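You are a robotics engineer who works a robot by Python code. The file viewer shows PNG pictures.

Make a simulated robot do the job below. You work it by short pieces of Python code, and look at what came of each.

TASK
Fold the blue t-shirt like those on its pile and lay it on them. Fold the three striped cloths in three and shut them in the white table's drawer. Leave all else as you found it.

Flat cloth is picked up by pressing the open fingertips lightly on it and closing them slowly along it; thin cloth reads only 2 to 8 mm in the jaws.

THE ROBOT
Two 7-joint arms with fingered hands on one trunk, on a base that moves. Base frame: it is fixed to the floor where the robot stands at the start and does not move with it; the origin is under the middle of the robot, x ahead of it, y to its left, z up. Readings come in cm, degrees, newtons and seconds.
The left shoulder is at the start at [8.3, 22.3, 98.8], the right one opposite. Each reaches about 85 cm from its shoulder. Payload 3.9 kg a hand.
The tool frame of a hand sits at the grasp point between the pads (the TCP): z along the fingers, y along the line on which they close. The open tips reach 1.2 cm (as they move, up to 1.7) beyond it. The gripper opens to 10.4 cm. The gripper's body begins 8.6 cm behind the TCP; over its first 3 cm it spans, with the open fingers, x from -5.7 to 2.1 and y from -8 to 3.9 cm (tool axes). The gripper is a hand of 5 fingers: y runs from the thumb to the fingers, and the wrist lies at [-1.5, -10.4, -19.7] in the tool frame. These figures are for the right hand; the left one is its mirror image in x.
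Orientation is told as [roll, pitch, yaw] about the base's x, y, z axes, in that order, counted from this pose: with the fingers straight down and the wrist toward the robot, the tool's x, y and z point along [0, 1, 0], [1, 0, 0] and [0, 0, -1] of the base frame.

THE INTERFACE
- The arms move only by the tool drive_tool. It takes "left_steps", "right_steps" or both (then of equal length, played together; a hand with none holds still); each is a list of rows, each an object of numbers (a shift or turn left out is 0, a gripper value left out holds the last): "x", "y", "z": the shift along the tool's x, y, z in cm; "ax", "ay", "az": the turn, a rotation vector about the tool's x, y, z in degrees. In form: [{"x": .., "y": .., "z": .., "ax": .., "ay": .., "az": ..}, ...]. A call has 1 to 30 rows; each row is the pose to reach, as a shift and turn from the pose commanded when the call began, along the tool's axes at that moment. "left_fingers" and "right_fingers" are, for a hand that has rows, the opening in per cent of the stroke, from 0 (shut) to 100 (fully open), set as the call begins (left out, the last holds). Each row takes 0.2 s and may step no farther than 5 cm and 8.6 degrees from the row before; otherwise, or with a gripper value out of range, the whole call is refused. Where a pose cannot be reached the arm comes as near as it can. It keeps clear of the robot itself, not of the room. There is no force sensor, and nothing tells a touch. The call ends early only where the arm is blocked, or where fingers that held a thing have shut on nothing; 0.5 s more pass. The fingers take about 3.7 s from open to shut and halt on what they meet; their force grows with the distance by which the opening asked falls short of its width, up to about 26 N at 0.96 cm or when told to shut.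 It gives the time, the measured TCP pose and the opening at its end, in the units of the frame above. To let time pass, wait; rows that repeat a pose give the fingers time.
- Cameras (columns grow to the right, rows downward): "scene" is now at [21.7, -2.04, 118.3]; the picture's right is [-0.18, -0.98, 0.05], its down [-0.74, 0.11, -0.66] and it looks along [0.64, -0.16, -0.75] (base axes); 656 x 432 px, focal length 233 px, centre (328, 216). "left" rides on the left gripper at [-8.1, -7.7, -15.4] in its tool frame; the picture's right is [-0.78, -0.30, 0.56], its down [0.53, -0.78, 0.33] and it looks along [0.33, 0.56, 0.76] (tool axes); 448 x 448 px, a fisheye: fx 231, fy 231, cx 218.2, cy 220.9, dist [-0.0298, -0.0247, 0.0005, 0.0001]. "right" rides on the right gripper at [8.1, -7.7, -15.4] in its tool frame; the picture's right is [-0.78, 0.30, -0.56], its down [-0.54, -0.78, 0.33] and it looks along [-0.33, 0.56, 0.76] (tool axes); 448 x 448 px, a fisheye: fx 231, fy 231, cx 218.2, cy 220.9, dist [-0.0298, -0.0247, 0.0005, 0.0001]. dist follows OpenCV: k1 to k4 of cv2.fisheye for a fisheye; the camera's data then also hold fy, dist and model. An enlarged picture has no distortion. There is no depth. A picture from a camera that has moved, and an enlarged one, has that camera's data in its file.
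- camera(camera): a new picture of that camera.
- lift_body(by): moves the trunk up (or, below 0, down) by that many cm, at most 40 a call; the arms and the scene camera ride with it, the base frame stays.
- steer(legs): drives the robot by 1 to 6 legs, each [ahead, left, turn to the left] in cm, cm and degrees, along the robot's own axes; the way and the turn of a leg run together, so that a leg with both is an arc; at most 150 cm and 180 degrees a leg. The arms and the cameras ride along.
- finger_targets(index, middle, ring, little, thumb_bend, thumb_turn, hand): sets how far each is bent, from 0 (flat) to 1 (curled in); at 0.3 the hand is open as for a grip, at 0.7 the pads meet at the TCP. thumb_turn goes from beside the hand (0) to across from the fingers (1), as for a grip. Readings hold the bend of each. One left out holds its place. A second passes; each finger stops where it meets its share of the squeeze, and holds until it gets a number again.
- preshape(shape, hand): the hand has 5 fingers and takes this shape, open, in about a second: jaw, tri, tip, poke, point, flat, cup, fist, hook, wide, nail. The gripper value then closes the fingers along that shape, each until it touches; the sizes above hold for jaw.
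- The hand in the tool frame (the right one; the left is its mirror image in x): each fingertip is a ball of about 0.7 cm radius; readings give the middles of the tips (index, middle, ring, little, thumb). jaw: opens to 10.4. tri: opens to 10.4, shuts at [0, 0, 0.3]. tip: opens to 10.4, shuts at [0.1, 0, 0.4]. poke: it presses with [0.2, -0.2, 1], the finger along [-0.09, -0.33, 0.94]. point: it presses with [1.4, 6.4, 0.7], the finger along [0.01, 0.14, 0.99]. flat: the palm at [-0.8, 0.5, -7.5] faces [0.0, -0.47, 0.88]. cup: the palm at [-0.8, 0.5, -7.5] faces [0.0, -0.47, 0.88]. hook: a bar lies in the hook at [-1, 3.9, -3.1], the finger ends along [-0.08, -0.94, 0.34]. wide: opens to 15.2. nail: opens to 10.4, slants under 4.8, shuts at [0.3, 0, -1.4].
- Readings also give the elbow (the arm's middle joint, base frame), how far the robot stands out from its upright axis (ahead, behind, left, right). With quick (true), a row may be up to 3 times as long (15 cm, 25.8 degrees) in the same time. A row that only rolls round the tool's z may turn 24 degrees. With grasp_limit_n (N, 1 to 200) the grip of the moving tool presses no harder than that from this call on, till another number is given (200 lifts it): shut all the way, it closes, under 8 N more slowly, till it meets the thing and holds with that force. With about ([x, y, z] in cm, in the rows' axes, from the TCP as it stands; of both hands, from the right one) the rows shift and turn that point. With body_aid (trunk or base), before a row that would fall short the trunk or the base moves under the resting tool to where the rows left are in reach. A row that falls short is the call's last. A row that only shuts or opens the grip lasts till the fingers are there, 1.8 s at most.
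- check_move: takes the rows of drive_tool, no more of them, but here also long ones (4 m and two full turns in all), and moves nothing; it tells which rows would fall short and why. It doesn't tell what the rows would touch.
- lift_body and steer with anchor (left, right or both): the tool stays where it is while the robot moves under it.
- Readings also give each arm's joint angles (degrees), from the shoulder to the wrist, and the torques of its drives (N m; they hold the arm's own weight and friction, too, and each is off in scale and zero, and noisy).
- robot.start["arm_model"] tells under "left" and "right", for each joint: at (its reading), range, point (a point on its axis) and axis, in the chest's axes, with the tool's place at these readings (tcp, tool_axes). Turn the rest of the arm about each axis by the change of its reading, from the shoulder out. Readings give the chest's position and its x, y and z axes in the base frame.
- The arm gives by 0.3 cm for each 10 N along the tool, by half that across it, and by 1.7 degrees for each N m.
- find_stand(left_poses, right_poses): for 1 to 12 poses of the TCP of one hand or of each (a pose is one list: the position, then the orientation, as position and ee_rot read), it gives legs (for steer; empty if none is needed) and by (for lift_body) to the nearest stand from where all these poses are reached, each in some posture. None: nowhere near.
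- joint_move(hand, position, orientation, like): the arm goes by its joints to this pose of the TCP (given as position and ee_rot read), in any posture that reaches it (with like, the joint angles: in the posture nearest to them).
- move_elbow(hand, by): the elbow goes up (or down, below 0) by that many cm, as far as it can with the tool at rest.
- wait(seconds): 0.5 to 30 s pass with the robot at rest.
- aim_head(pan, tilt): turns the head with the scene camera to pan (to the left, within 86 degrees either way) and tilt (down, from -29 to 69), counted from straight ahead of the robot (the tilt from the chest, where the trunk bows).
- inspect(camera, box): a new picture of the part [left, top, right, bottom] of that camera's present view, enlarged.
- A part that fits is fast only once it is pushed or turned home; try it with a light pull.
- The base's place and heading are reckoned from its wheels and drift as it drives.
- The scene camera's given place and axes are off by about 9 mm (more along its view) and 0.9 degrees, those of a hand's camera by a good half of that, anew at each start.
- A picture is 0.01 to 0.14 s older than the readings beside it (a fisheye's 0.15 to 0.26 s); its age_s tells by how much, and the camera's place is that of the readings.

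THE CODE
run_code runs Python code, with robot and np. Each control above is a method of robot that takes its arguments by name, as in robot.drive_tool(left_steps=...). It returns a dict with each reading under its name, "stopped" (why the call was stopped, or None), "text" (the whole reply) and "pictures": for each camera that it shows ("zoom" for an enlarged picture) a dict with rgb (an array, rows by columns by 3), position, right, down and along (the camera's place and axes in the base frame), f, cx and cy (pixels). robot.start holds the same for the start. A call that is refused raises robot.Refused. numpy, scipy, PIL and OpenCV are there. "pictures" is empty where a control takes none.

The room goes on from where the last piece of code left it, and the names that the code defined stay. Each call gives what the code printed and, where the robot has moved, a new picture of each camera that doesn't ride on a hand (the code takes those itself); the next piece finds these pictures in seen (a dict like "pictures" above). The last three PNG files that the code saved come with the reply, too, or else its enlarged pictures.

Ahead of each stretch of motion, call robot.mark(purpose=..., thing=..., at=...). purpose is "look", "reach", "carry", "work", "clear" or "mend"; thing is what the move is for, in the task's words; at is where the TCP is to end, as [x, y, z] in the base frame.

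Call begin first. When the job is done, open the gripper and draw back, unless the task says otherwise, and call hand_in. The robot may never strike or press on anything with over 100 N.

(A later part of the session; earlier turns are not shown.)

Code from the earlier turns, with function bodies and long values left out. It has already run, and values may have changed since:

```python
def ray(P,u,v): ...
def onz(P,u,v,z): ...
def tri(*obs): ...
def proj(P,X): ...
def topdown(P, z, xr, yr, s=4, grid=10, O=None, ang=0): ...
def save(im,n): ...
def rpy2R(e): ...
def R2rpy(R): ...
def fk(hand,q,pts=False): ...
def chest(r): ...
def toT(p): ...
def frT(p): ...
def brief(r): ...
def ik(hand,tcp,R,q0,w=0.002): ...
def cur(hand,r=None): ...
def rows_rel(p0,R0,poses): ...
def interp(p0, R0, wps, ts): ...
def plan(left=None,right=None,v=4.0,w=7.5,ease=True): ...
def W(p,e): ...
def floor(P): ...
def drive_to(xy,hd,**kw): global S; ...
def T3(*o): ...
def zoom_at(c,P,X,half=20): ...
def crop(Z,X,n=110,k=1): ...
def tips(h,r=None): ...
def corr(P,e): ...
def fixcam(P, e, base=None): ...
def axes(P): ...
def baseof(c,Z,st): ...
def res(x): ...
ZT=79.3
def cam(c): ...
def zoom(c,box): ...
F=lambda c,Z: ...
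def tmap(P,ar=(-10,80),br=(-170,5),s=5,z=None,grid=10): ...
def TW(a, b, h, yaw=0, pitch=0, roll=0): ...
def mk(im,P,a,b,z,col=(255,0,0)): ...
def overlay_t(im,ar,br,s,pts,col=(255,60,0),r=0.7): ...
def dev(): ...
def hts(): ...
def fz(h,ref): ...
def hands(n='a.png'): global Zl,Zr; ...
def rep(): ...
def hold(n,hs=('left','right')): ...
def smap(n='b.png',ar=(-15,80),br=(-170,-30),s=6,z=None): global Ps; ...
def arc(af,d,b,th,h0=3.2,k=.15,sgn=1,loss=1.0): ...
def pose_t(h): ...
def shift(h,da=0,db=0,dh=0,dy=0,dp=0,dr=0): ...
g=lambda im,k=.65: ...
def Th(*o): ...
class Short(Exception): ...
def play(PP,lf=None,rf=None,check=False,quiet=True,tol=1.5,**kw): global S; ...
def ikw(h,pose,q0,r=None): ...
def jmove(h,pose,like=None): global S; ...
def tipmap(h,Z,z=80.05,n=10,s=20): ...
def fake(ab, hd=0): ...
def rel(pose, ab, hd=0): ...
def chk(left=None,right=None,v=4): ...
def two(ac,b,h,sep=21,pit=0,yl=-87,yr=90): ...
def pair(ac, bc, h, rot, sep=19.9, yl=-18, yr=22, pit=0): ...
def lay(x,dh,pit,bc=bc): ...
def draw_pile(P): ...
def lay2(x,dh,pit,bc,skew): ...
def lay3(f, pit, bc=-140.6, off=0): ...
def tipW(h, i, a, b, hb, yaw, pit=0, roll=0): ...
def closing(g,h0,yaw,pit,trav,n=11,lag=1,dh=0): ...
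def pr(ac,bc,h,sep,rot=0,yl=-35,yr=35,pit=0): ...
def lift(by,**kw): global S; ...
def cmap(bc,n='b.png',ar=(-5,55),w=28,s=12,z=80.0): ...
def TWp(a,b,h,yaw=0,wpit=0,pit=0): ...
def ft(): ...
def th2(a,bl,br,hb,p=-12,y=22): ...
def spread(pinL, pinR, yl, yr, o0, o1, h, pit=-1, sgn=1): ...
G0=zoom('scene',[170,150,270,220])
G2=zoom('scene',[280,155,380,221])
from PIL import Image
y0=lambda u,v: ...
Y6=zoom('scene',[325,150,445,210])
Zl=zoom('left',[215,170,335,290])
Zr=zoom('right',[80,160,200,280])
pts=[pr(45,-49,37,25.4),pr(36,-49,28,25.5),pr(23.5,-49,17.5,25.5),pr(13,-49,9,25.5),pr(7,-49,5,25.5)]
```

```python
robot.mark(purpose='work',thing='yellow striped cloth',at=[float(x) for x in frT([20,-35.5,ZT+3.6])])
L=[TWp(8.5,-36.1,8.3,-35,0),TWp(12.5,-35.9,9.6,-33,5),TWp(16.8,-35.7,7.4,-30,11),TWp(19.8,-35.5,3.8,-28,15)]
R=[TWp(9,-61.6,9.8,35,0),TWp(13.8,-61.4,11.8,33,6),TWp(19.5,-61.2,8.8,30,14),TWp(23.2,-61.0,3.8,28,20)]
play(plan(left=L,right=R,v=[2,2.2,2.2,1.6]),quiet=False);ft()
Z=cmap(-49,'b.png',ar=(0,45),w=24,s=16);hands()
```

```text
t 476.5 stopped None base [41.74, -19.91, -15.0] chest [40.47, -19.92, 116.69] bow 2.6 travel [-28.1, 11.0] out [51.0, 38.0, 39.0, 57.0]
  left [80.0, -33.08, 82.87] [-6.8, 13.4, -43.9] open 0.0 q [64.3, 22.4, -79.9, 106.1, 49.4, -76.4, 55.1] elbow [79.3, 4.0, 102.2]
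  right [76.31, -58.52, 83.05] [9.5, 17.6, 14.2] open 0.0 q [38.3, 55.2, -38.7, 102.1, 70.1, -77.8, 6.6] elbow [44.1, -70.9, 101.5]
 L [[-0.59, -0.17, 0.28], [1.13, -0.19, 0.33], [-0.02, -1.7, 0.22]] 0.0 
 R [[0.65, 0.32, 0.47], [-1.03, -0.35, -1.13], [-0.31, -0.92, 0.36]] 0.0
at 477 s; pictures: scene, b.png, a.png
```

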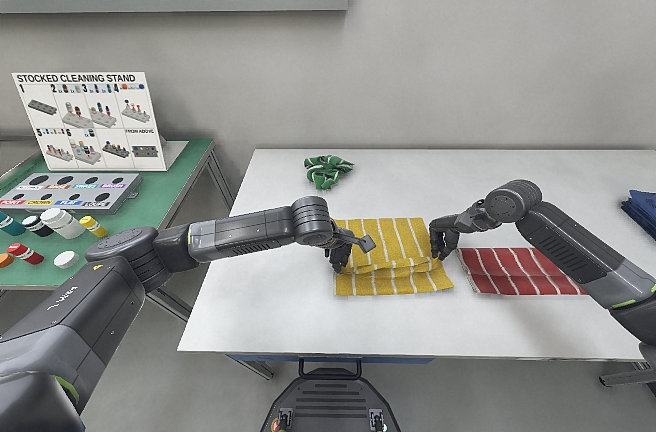

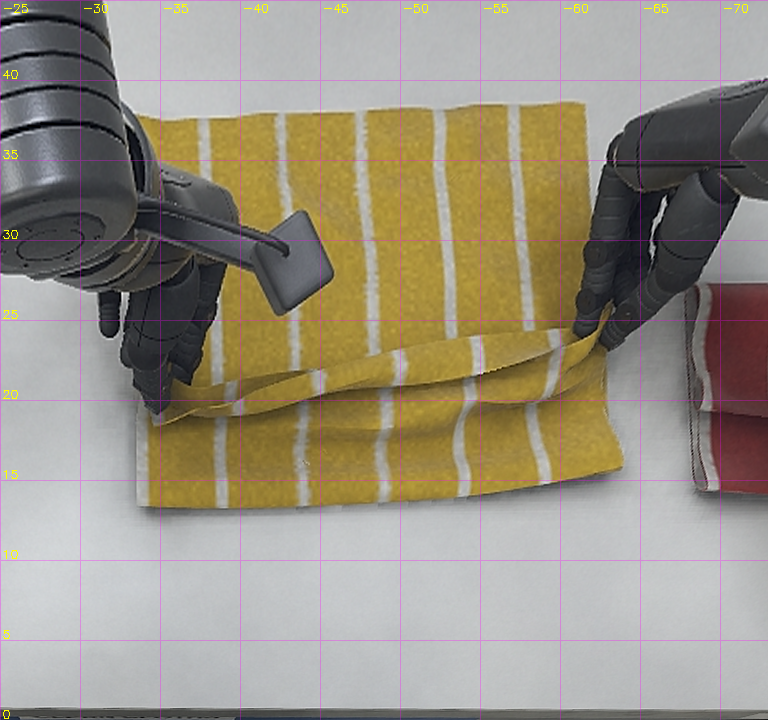

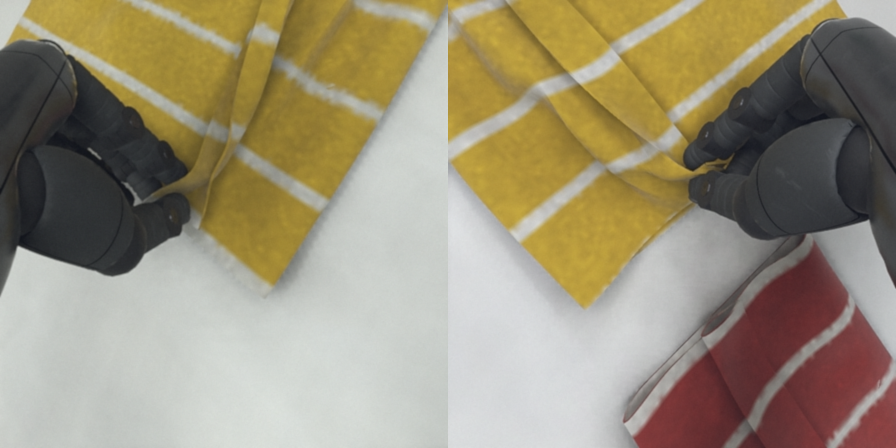

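```python
Y7=zoom('scene',[320,205,470,305]);save(Y7['rgb'],'b.png')
Zl2=zoom('left',[150,100,370,320]);Zr2=zoom('right',[78,100,298,320]);save(np.hstack([Zl2['rgb'],Zr2['rgb']]),'a.png')
```

```text
at 477 s; pictures: b.png, a.png
```

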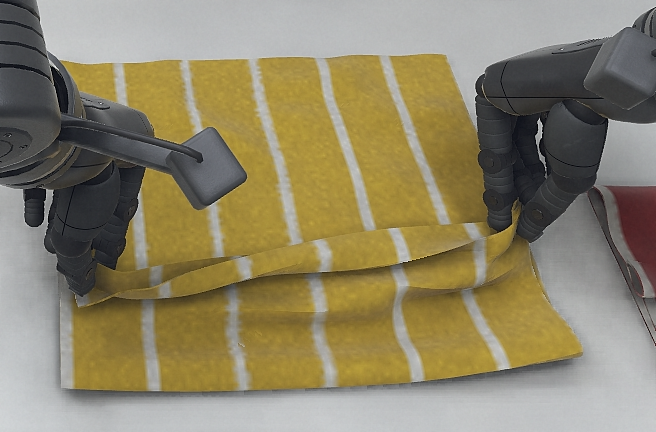

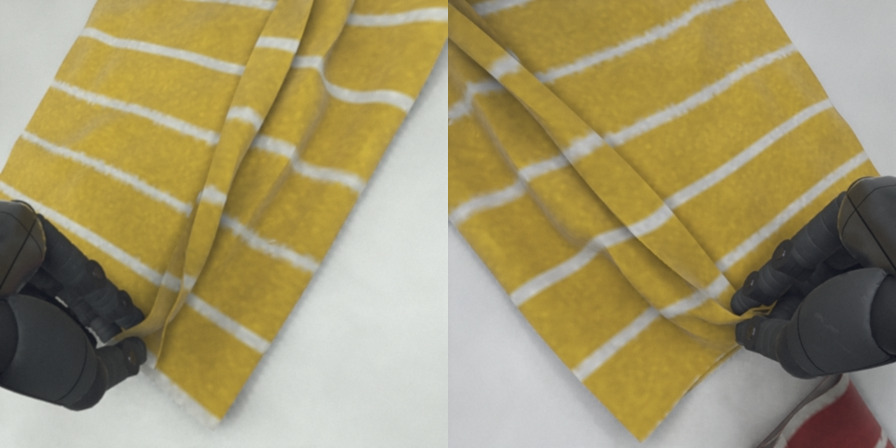

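```python
print('fold L',Th((Y7,63,388),(Zl2,219,425)))
print('fold s1',Th((Y7,154,391),(Zl2,266,349)))
print('fold s4',Th((Y7,417,381),(Zl2,409,104),(Zr2,67,299)))
print('fold s5',Th((Y7,504,369),(Zr2,129,374)))
print('fold R',Th((Y7,583,354),(Zr2,194,442)))
print('tip L',Th((Y7,79,306),(Zl2,151,366)))
print('edge s3',Th((Y7,325,271),(Zl2,257,121),(Zr2,47,72)))
print('edge s4',Th((Y7,404,263),(Zl2,294,47),(Zr2,120,158)))
print('edge s5',Th((Y7,479,283),(Zr2,216,313)))
print('far R',toT(onz(Y7,446,55,80)),'far s1',toT(onz(Y7,118,64,80)))
```

```text
fold L (array([ 13.2, -33.8,   0.9]), [0.14, 0.14])
fold s1 (array([ 13.2, -38.8,   0.7]), [0.06, 0.06])
fold s4 (array([ 14. , -53.8,   0.9]), [0.09, 0.14, 0.08])
fold s5 (array([ 14.5, -58.7,   1.5]), [0.04, 0.04])
fold R (array([ 15.2, -63.2,   1.9]), [0.01, 0.01])
tip L (array([ 17.5, -34.5,   2.7]), [0.05, 0.05])
edge s3 (array([ 18.5, -47.4,   6.9]), [1.02, 0.45, 0.62])
edge s4 (array([ 19. , -51.5,   6.7]), [1.24, 0.64, 0.7])
edge s5 (array([ 19.5, -58.5,   2. ]), [0.01, 0.01])
far R [ 38.5  -61.62  80.  ] far s1 [ 37.5 -37.7  80. ]
at 477 s; pictures: none, as the robot has not moved
```

```python
robot.mark(purpose='work',thing='yellow striped cloth',at=[float(x) for x in frT([18,-35.5,ZT+3.6])])
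L=[TWp(16.5,-35.6,7.2,-28,13),TWp(14,-35.7,7.6,-28,12),TWp(15.5,-35.6,5.6,-28,14),TWp(18,-35.5,3.6,-28,16)]
R=[TWp(19,-61.1,8.2,28,17),TWp(15.5,-61.2,8.6,28,16),TWp(17,-61.1,6,28,18),TWp(20.2,-61.0,3.6,28,20)]
play(plan(left=L,right=R,v=1.8));ft()
Z=cmap(-49,'b.png',ar=(0,45),w=24,s=16);hands()
```

```text
L [[-0.57, -0.15, 0.22], [1.13, -0.19, 0.33], [-0.02, -1.7, 0.22]] 0.0 
 R [[0.65, 0.32, 0.47], [-1.03, -0.35, -1.13], [-0.31, -0.92, 0.36]] 0.0
at 480 s; pictures: scene, b.png, a.png
```

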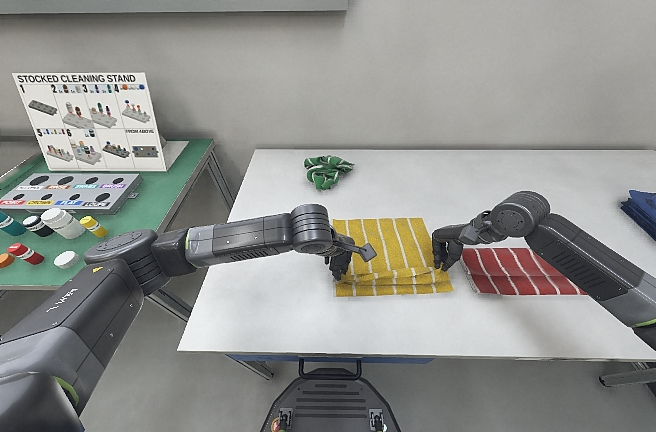

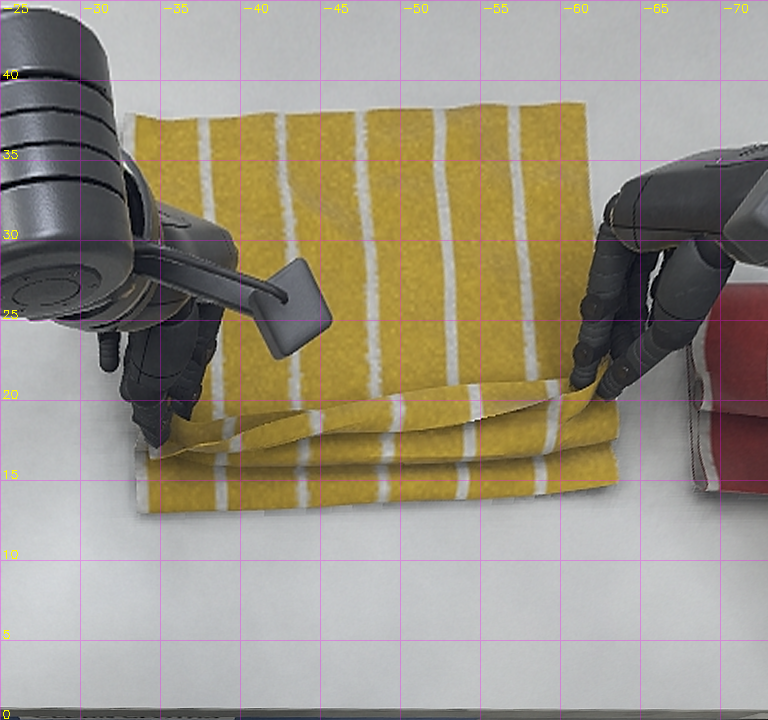

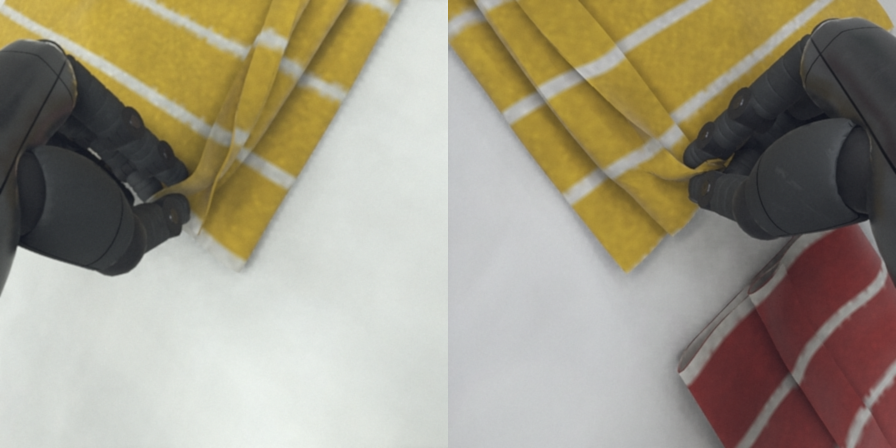

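```python
robot.mark(purpose='work',thing='yellow striped cloth',at=[float(x) for x in frT([19.6,-35.5,ZT+3.3])])
play(plan(left=[TWp(19.7,-35.3,3.3,-28,16)],right=[TWp(22.6,-61.0,3.3,28,20)],v=1))
Z=cmap(-49,'c.png',ar=(5,32),w=20,s=16)
robot.mark(purpose='clear',thing='yellow striped cloth',at=[float(x) for x in frT([21,-35,ZT+7])])
L=[TWp(20.2,-35.3,3.4,-28,12),TWp(21,-35.3,3.7,-28,6),TWp(21.5,-35.3,6.5,-28,0)]
R=[TWp(23.1,-61,3.4,28,15),TWp(23.8,-61,3.7,28,8),TWp(24,-61,6.5,28,0)]
play(plan(left=L,right=R,v=[.5,.5,1.5],w=2.5),lf=45,rf=45);ft()
Z=cmap(-49,'b.png',ar=(0,45),w=24,s=16);hands()
```

```text
L [[-0.55, 3.01, 0.4], [1.15, 3.01, 0.31], [0.02, -3.13, 0.24]] 4.42 
 R [[0.64, 3.08, 0.35], [-1.05, 3.14, 0.43], [0.03, -3.13, 0.32]] 4.65
at 483 s; pictures: scene, c.png, b.png, a.png
```

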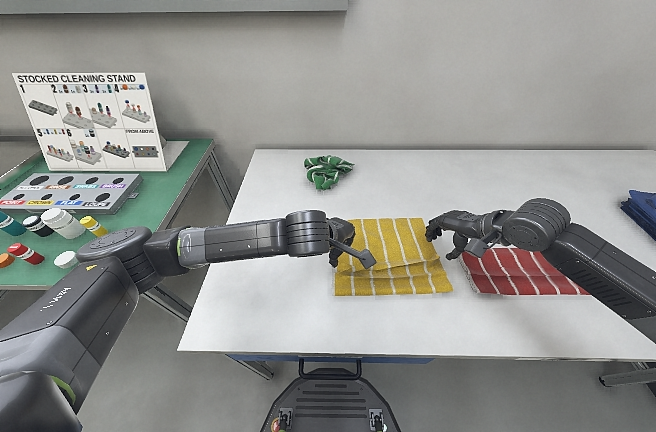

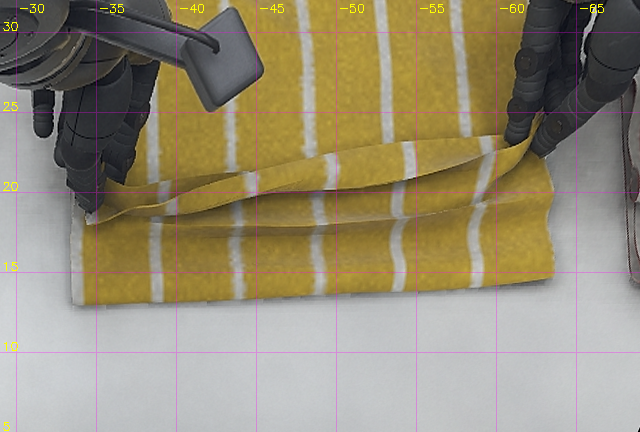

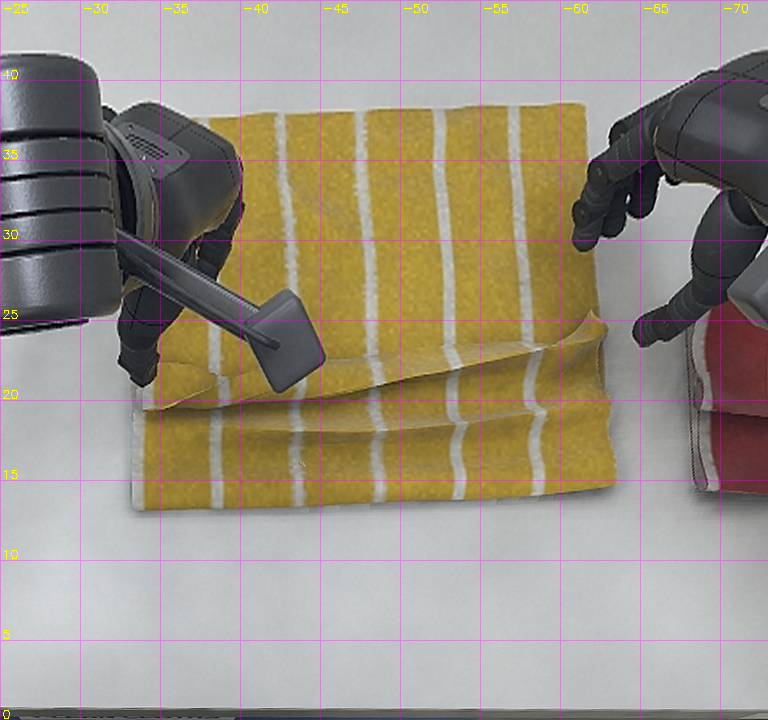

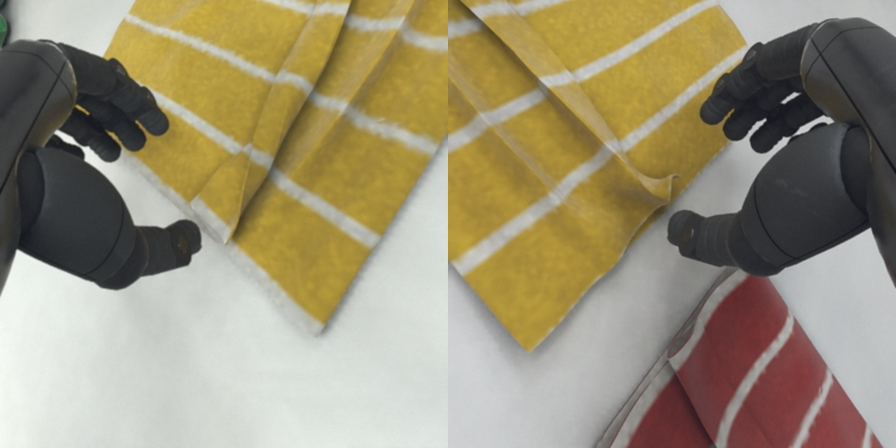

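```python
robot.mark(purpose='work',thing='yellow striped cloth',at=[float(x) for x in frT([26,-33,ZT+4])])
T=lambda a,b,hb,y=-15: tipW('left',4,a,b,hb,y,-14)
L=[T(19.5,-45,5.5,-20),T(20.2,-57,4),T(20.5,-57.5,1.45),T(23,-54.5,1.4),T(22.7,-49,1.4),T(22.2,-43,1.4),T(21.9,-38,1.4),T(22.6,-34.6,1.4),T(25,-33,1.6),T(27,-32,5)]
R=[TW(29,-70,9,24,-1),TW(33,-76,10,20,-1),TW(33.2,-76,10,20,-1),TW(33.4,-75.5,10,20,-1),TW(33.6,-73,9.5,18,-1),TW(34,-70,9,16,-1),TW(34.5,-67,8,14,-1),TW(35,-64.5,7,12,-1),TW(35,-62.5,6.5,10,-1),TW(35,-61,6,10,-1)]
play(plan(left=L,right=R,v=[4,4,1.5,1.5,2,2,2,1.7,1.7,2.5]),rf=42,lf=45)
Z=cmap(-49,'b.png',ar=(0,45),w=24,s=16);hands()
```

```text
at 489 s; pictures: scene, b.png, a.png
```

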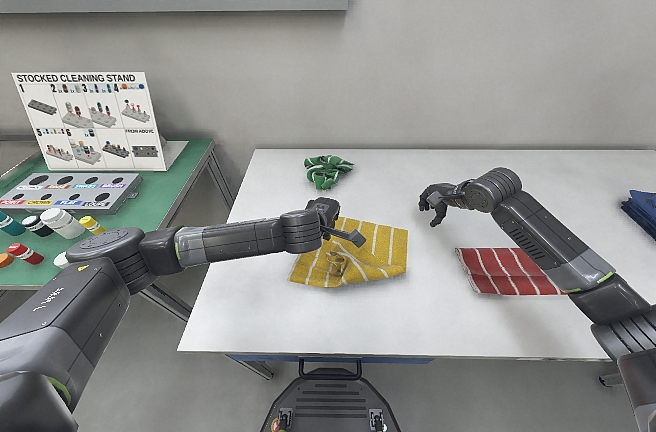

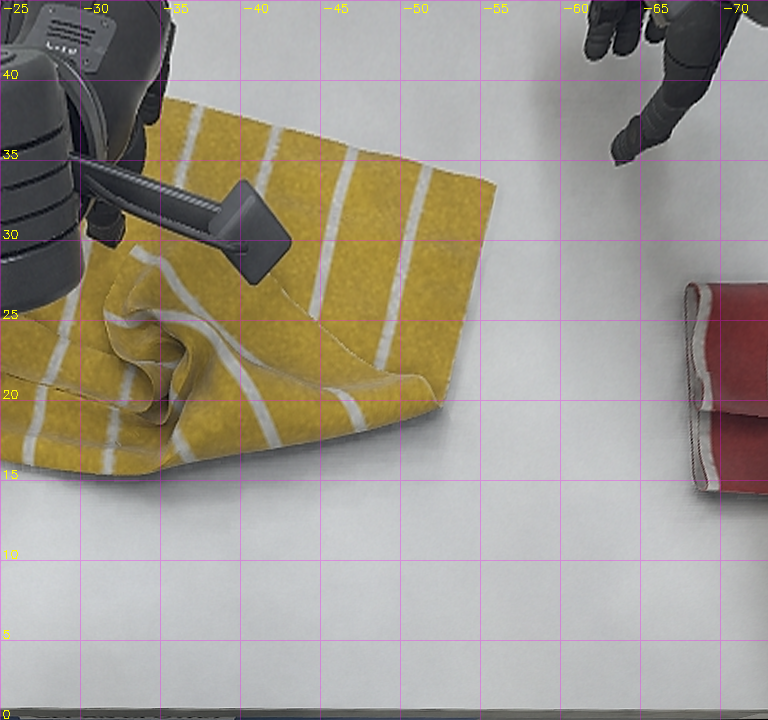

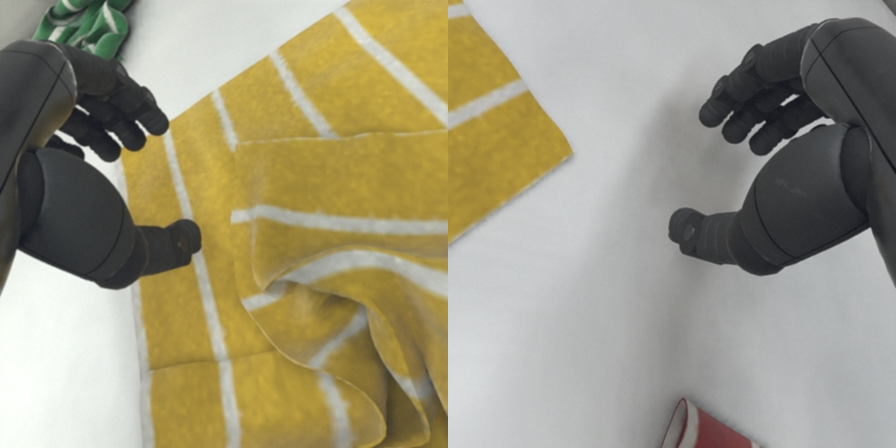

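```python
Z=cmap(-38,'b.png',ar=(8,46),w=21,s=22)
Y7=zoom('scene',[280,215,400,295]);save(Y7['rgb'],'c.png')
Zl=zoom('left',[150,200,370,420]);save(Zl['rgb'],'a.png')
print(pose_t('left'),pose_t('right'))
```

```text
[np.float64(29.87228223803378), np.float64(-32.790331229723606), np.float64(6.790086507533189), np.float64(-15.000000000000009), np.float64(-14.000000000000007), np.float64(-1.5902773407317584e-15)] [np.float64(35.0), np.float64(-61.000000000000014), np.float64(6.0), np.float64(10.00000000000001), np.float64(-1.0000000000000013), np.float64(0.0)]
at 489 s; pictures: b.png, c.png, a.png
```

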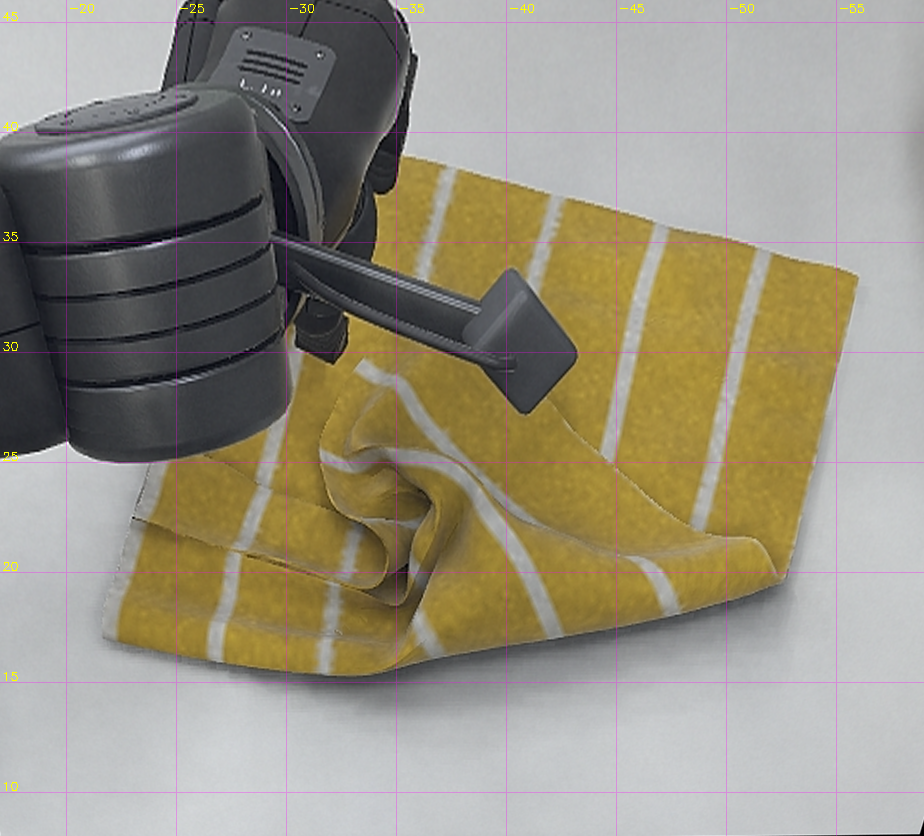

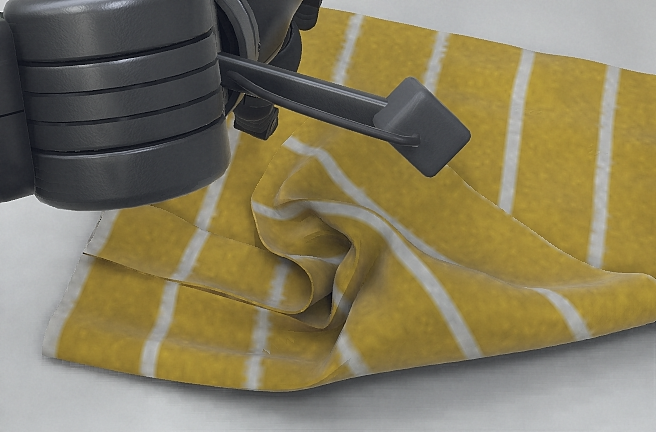

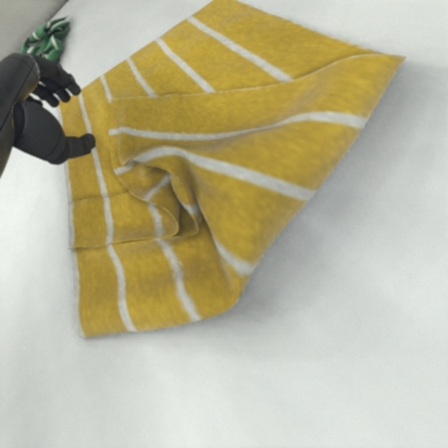

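```python
for (a,h,p) in [(12,41,0),(12,41,-25),(8,41,-30),(6,38,-35),(5,36,-40),(8,36,-25)]:
    print(a,h,p)
    L=[TW(36.66,-28.84,5,-14,-1)]+[TWp(26,-34,22,-25,p/2),TWp(a,-36.5,h,-30,p)]
    R=[TW(30.46,-53.16,5,-14,-1)]+[TWp(24,-58.5,22,10,p/2),TWp(a,-61.5,h,25,p)]
    chk(L,R)
```

```text
12 41 0
every row is in reach
12 41 -25
every row is in reach
8 41 -30
right hand would fall short: row 11, 12, 13, 14, 15, 16 (row 11: joint 4 at its end (1 is at the shoulder); short by 1.0 cm and 1.0 degrees; the last pose is in reach with the trunk moved by -5.0 cm; with body_aid the robot looks for a place from which the rows are in reach)
6 38 -35
left hand would fall short: row 15, 16 (row 15: the arm would meet the robot's body; short by 2.1 cm and 1.0 degrees; no clear posture reaches the last pose from here; it does with the base -7.1 cm ahead and 7.1 to the left; it does with the tool turned by [9.0, 11.0, 4.0] degrees about the base axes; with body_aid the robot looks for a place from which the rows are in reach)
right hand would fall short: row 11, 12, 13, 14, 15, 16 (row 11: joint 4 at its end (1 is at the shoulder); short by 3.2 cm and 3.0 degrees; the last pose is in reach with the trunk moved by -10.0 cm; with body_aid the robot looks for a place from which the rows are in reach)
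5 36 -40
left hand would fall short: row 14, 15, 16 (row 14: joint 4 at its end (1 is at the shoulder); short by 3.0 cm and 3.0 degrees; no clear posture reaches the last pose from here; it does with the base -7.1 cm ahead and 7.1 to the left; it does with the tool turned by [9.0, 11.0, 5.0] degrees about the base axes; with body_aid the robot looks for a place from which the rows are in reach)
right hand would fall short: row 10, 11, 12, 13, 14, 15, 16 (row 10: joint 4 at its end (1 is at the shoulder); short by 0.5 cm and 1.0 degrees; the last pose is in reach with the trunk moved by -15.0 cm; with body_aid the robot looks for a place from which the rows are in reach)
8 36 -25
right hand would fall short: row 12, 13, 14, 15, 16 (row 12: joint 4 at its end (1 is at the shoulder); short by 2.0 cm and 2.0 degrees; the last pose is in reach with the trunk moved by -10.0 cm; with body_aid the robot looks for a place from which the rows are in reach)
at 489 s; pictures: scene
```

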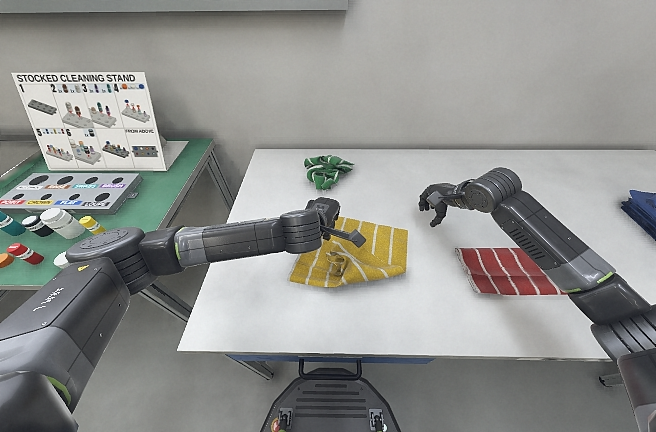

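```python
robot.mark(purpose='mend',thing='yellow striped cloth',at=[float(x) for x in frT([36.66,-28.84,ZT+1.4])])
L=[TW(36.66,-28.84,4.2,-14,-1),TW(36.66,-28.84,1.4,-14,-1)]
R=[TW(30.46,-53.16,4.2,-10,-1),TW(30.46,-53.16,1.4,-10,-1)]
play(plan(left=L,right=R,v=[2.5,1.1]),lf=42,rf=42);print(hts(),dev())
hands()
```

```text
{'left': 1.89, 'right': 1.98} {'left': array([ 0.08, -0.12,  0.49]), 'right': array([-0.06,  0.04,  0.58])}
at 491 s; pictures: scene, a.png
```

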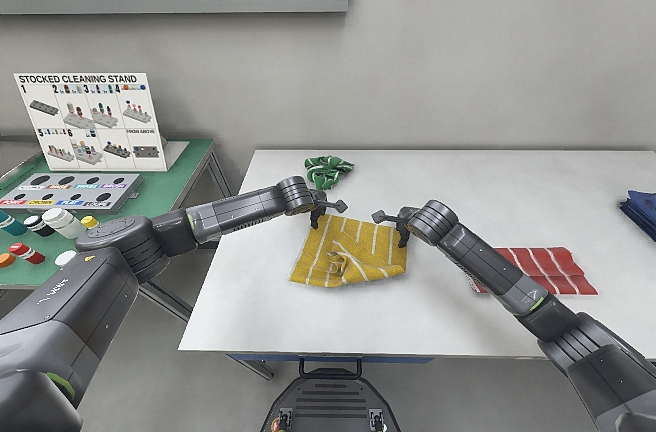

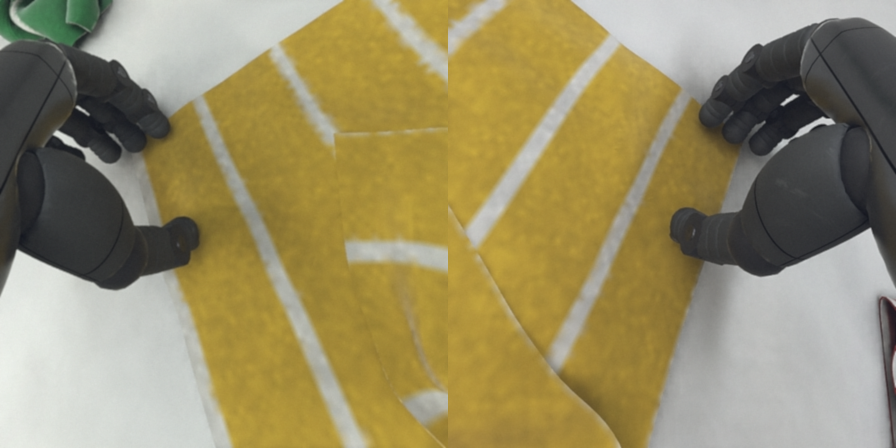

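```python
play(hold(7),lf=0,rf=0,grasp_limit_n=6);ft();print(hts())
hands()
```

```text
L [[-0.6, 0.17, 0.43], [1.14, 0.05, 0.25], [0.03, -1.27, 0.29]] 0.0 
 R [[0.7, 0.19, 0.43], [-1.11, 0.38, 0.47], [0.1, -1.34, 0.29]] 0.0
{'left': 1.88, 'right': 1.99}
at 494 s; pictures: scene, a.png
```

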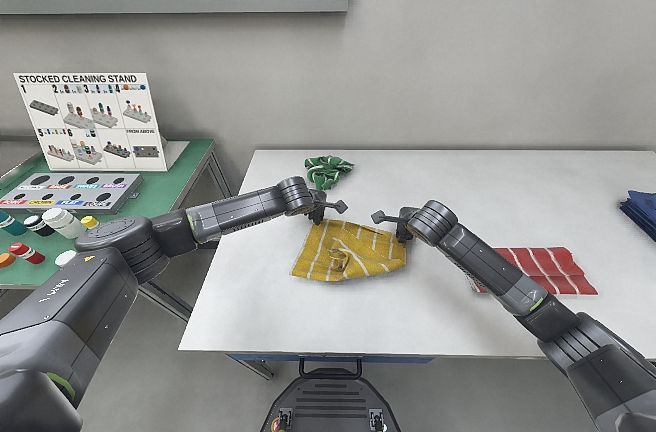

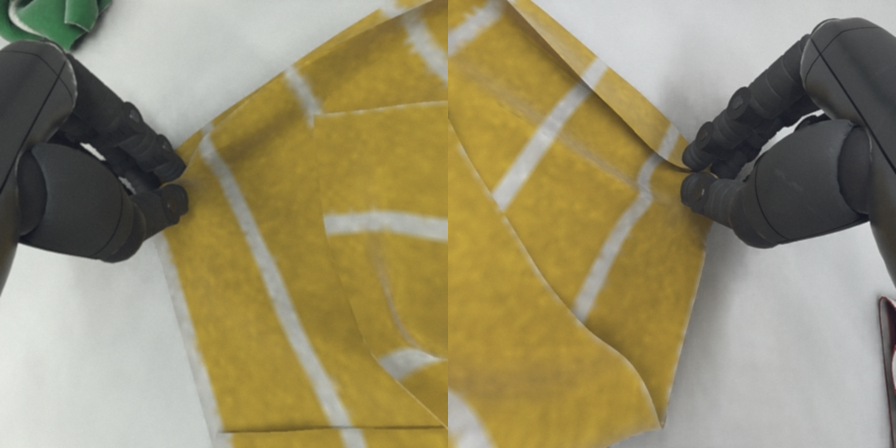

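```python
robot.mark(purpose='mend',thing='yellow striped cloth',at=[float(x) for x in frT([12,-36.5,ZT+41])])
pts=[pair(32,-41.5,9,-13,25.1,-4,6),pair(25,-45,23,-7,25.1,-15,15),pair(16,-48,36,-2,25.1,-25,22),pair(12,-49,41.5,0,25.1,-28,24)]
play(plan(left=[p[0] for p in pts],right=[p[1] for p in pts],v=[2.5,4,4,3]),quiet=False);ft()
hands()
```

```text
t 497.9 stopped None base [41.74, -19.91, -15.0] chest [40.44, -19.93, 116.56] bow 2.7 travel [-28.1, 11.0] out [39.0, 38.0, 36.0, 61.0]
  left [72.15, -32.06, 120.6] [0.3, 0.0, -43.0] open 0.0 q [115.6, 16.5, -62.9, 114.4, 88.5, -99.8, 71.9] elbow [80.1, 0.6, 129.7]
  right [65.29, -56.06, 120.8] [0.1, 0.1, 8.7] open 0.0 q [93.7, 70.1, -33.3, 122.7, 103.9, -106.0, 32.2] elbow [42.3, -74.9, 118.3]
 L [[-0.65, 0.12, 0.43], [1.03, -0.01, 0.28], [0.0, -1.19, 0.28]] 0.0 
 R [[0.7, 0.19, 0.43], [-1.17, 0.11, 0.31], [0.14, -1.26, 0.3]] 0.0
at 498 s; pictures: scene, a.png
```

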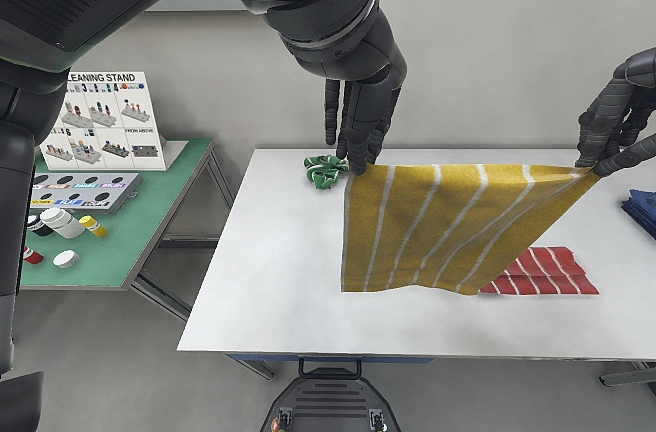

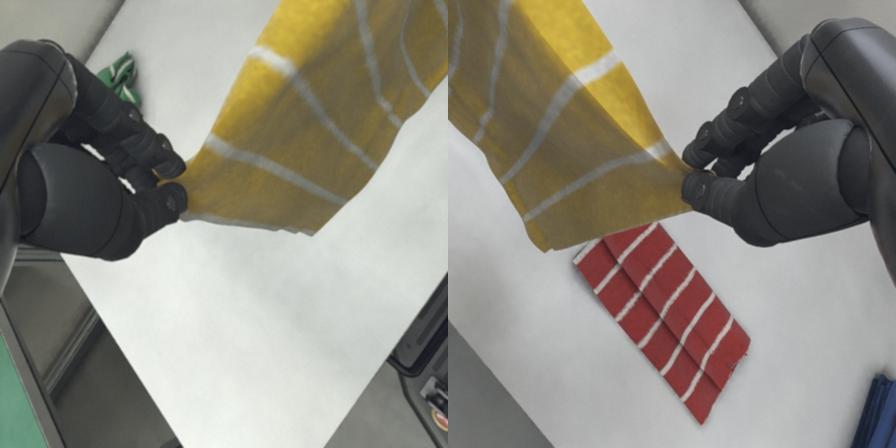

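```python
Y6=zoom('scene',[330,235,500,315]);save(Y6['rgb'],'b.png')
Zl=zoom('left',[230,170,350,290]);Zr=zoom('right',[80,185,200,305]);save(np.hstack([Zl['rgb'],Zr['rgb']]),'a.png')
```

```text
at 500 s; pictures: b.png, a.png
```

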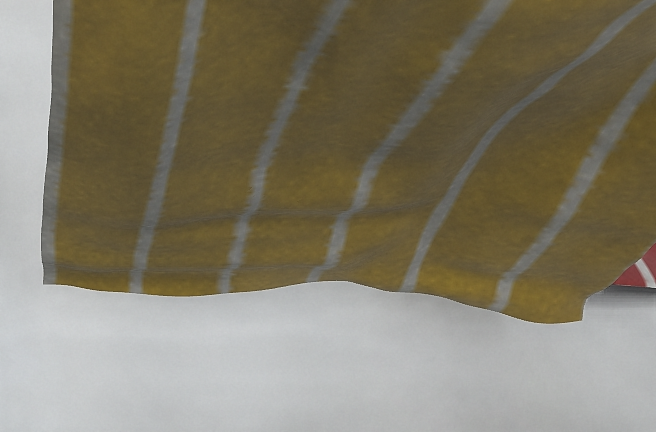

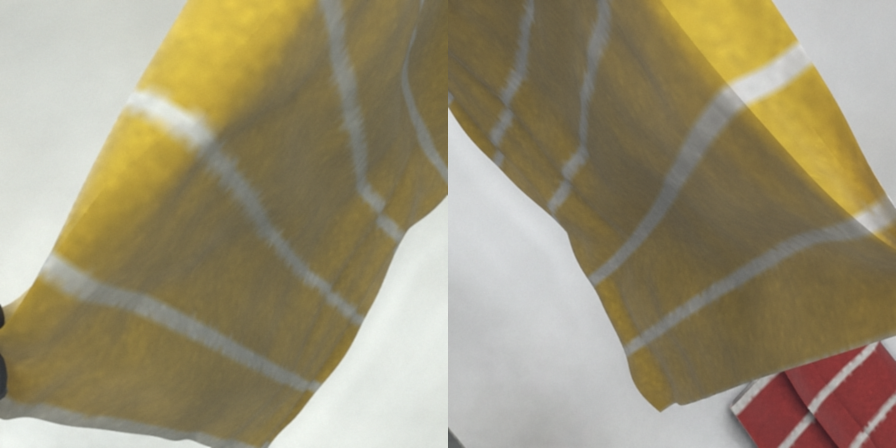

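```python
print('s1',Th((Y6,135,292),(Zl,320,388)))
print('s2',Th((Y6,223,293),(Zl,361,321),(Zr,50,163)))
print('s3',Th((Y6,313,282),(Zl,402,236),(Zr,105,209)))
print('s4',Th((Y6,408,291),(Zr,145,281)))
print('s5',Th((Y6,498,310),(Zr,179,351)))
print('c',Th((Y6,581,321),(Zr,212,411)))
```

```text
s1 (array([ 10.9, -40.7,   6.6]), [0.07, 0.07])
s2 (array([ 10.9, -45.4,   7.3]), [0.16, 0.15, 0.11])
s3 (array([ 11. , -50.3,   9.3]), [0.58, 0.68, 0.41])
s4 (array([ 10.5, -55. ,   8.8]), [0.18, 0.18])
s5 (array([  9.6, -59.8,   8.3]), [0.14, 0.14])
c (array([  9. , -64.1,   8.3]), [0.08, 0.08])
at 500 s; pictures: none, as the robot has not moved
```

```python
robot.mark(purpose='work',thing='yellow striped cloth',at=[float(x) for x in frT([42,-37.5,ZT+3])])
def lay(a0):
    return [pair(a0,-49.5,37,0,25.1,-28,24),pair(a0+7.5,-50,28,0,25.1,-26,24),pair(a0+19,-50,17,0,25.1,-22,20),pair(a0+29,-50,8,0,25.1,-18,16),pair(a0+34.5,-50,3,0,25.1,-16,14)]
for a0 in (7,8,9,10,11):
    pts=lay(a0);r=chk([p[0] for p in pts],[p[1] for p in pts])
    if 'every row is in reach' in r['text']: break
print(a0)
play(plan(left=[p[0] for p in pts],right=[p[1] for p in pts],v=[2.5,2.8,3,2.8,2]),quiet=False);ft()
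Z=cmap(-49,'b.png',ar=(-2,56),w=26,s=14);hands()
```

```text
every row is in reach
7
t 504.7 stopped None base [41.74, -19.91, -15.0] chest [40.59, -19.99, 116.69] bow 2.7 travel [-28.1, 11.0] out [66.0, 38.0, 30.0, 52.0]
  left [100.34, -40.53, 82.03] [0.1, 0.2, -31.3] open 0.0 q [78.5, 5.8, -94.5, 61.2, 50.7, -52.5, 53.6] elbow [81.1, -6.2, 108.5]
  right [93.6, -64.76, 82.22] [0.2, 0.2, -1.3] open 0.0 q [58.5, 44.9, -59.5, 75.2, 58.4, -52.4, 13.2] elbow [52.9, -68.9, 103.7]
 L [[-0.65, 0.12, 0.43], [1.03, -0.01, 0.28], [0.0, -1.19, 0.28]] 0.0 
 R [[0.7, 0.19, 0.43], [-1.17, 0.11, 0.31], [0.03, -1.2, 0.2]] 0.0
at 505 s; pictures: scene, b.png, a.png
```

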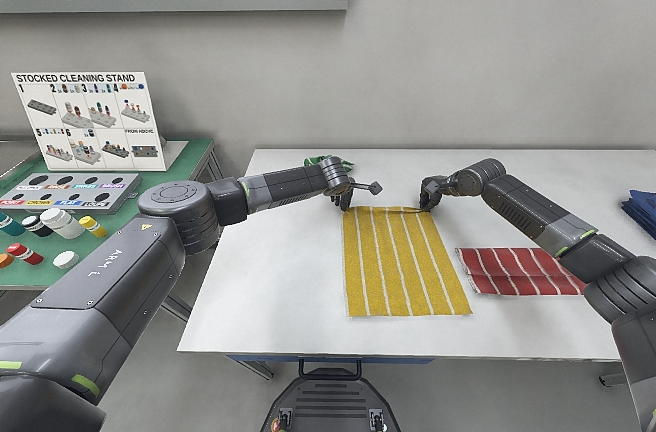

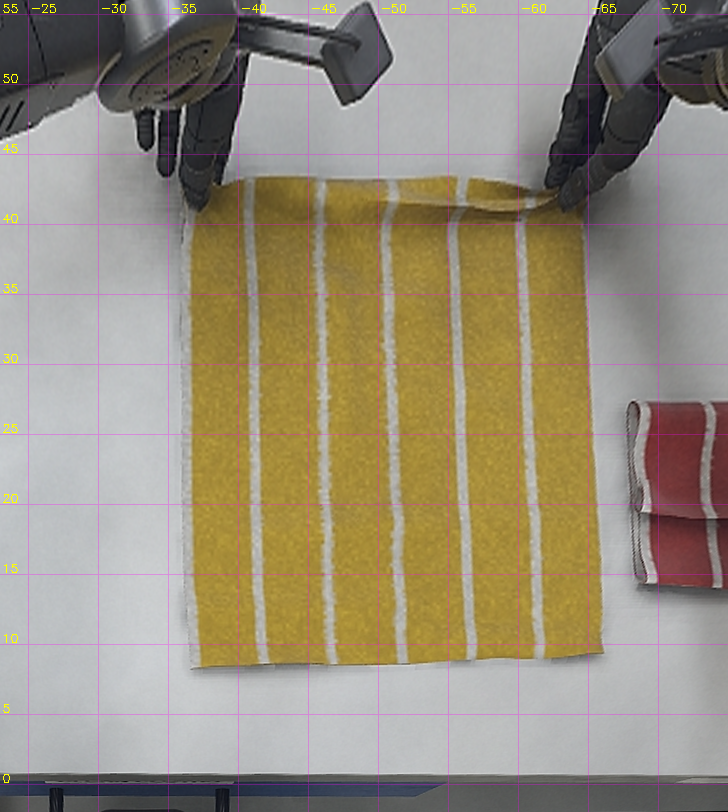

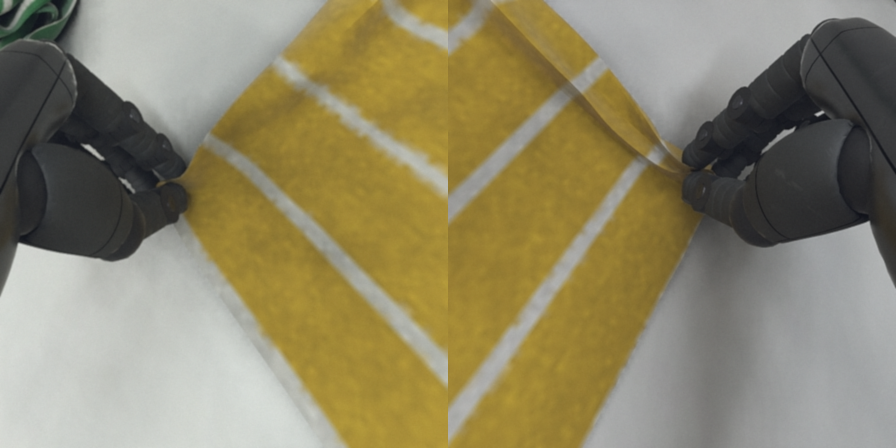

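```python
robot.mark(purpose='clear',thing='yellow striped cloth',at=[float(x) for x in frT([45,-37.5,ZT+7])])
p0=pair(42.2,-50,1.95,0,25.1,-14,12,-1)
play(plan(left=[p0[0]],right=[p0[1]],v=.7));print(hts())
pts=[pair(42.2+2.3*f,-50,1.95,0,25.1-1.0*f,-14,12,-1) for f in np.linspace(0,1,9)]
up=pair(45,-50,7,0,24.5,-14,12,-1)
PP={'left':[p[0] for p in pts],'right':[p[1] for p in pts]}
for f in (.2,.55,.85,1):
    q=pair(44.5+.5*f,-50,1.95+5*f,0,24.1+.4*f,-14,12,-1);PP['left'].append(q[0]);PP['right'].append(q[1])
play(PP,lf=42,rf=42);ft()
Z=cmap(-49,'b.png',ar=(-2,56),w=26,s=14);hands()
```

```text
{'left': 1.96, 'right': 2.22}
 L [[-0.56, 2.89, 0.4], [1.11, 2.88, 0.4], [0.06, -2.99, 0.28]] 4.32 
 R [[0.56, 2.91, 0.39], [-1.09, 2.89, 0.45], [0.09, -2.9, 0.34]] 4.42
at 509 s; pictures: scene, b.png, a.png
```

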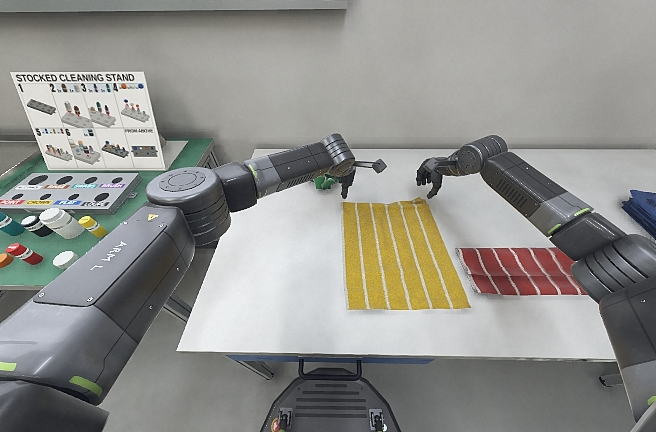

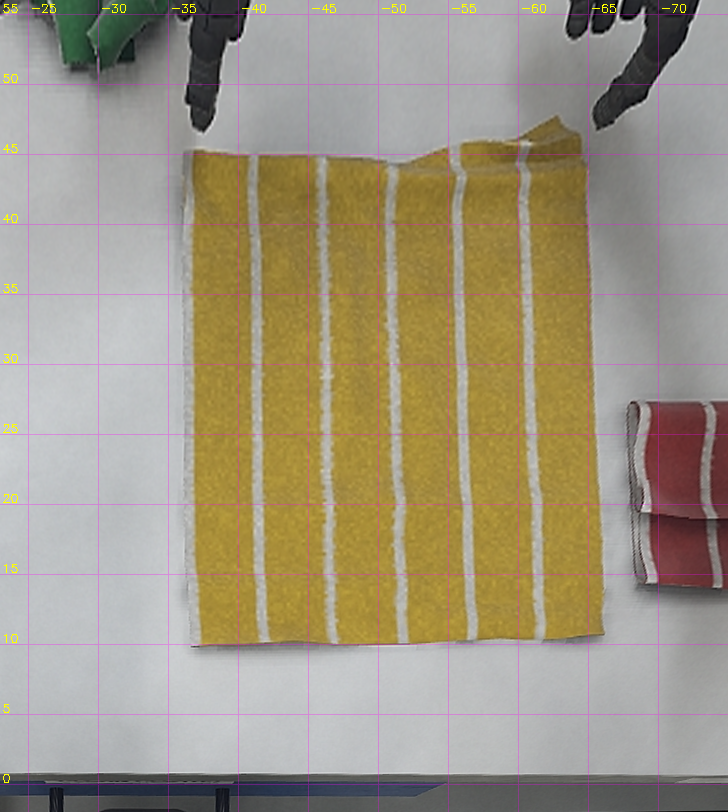

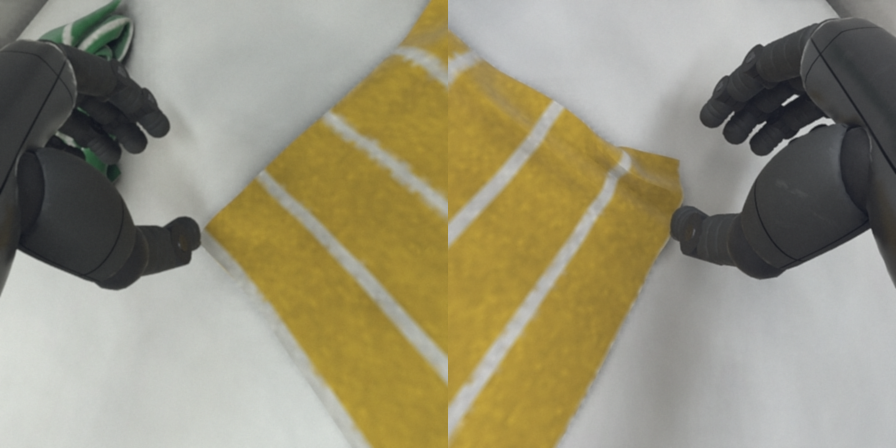

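```python
Gc=frT([60,-31,82])
def zat(c,p,w):
    P=cam(c);uv=proj(P,np.array([p]))[0];H,W=P['rgb'].shape[:2]
    hh=w*H/W
    return zoom(c,[int(max(0,uv[0]-w)),int(max(0,uv[1]-hh)),int(min(W,uv[0]+w)),int(min(H,uv[1]+hh))])
Gl=zat('left',Gc,65);Gr=zat('right',Gc,50)
save(np.hstack([g(Gl['rgb']),g(Gr['rgb'])]),'a.png')
save(np.array(Image.fromarray(G2['rgb'][80:350,150:510]).resize((1080,810),Image.BICUBIC)),'b.png')
save(np.array(Image.fromarray(G0['rgb'][90:360,140:500]).resize((1080,810),Image.BICUBIC)),'c.png')
```

```text
at 509 s; pictures: a.png, b.png, c.png
```

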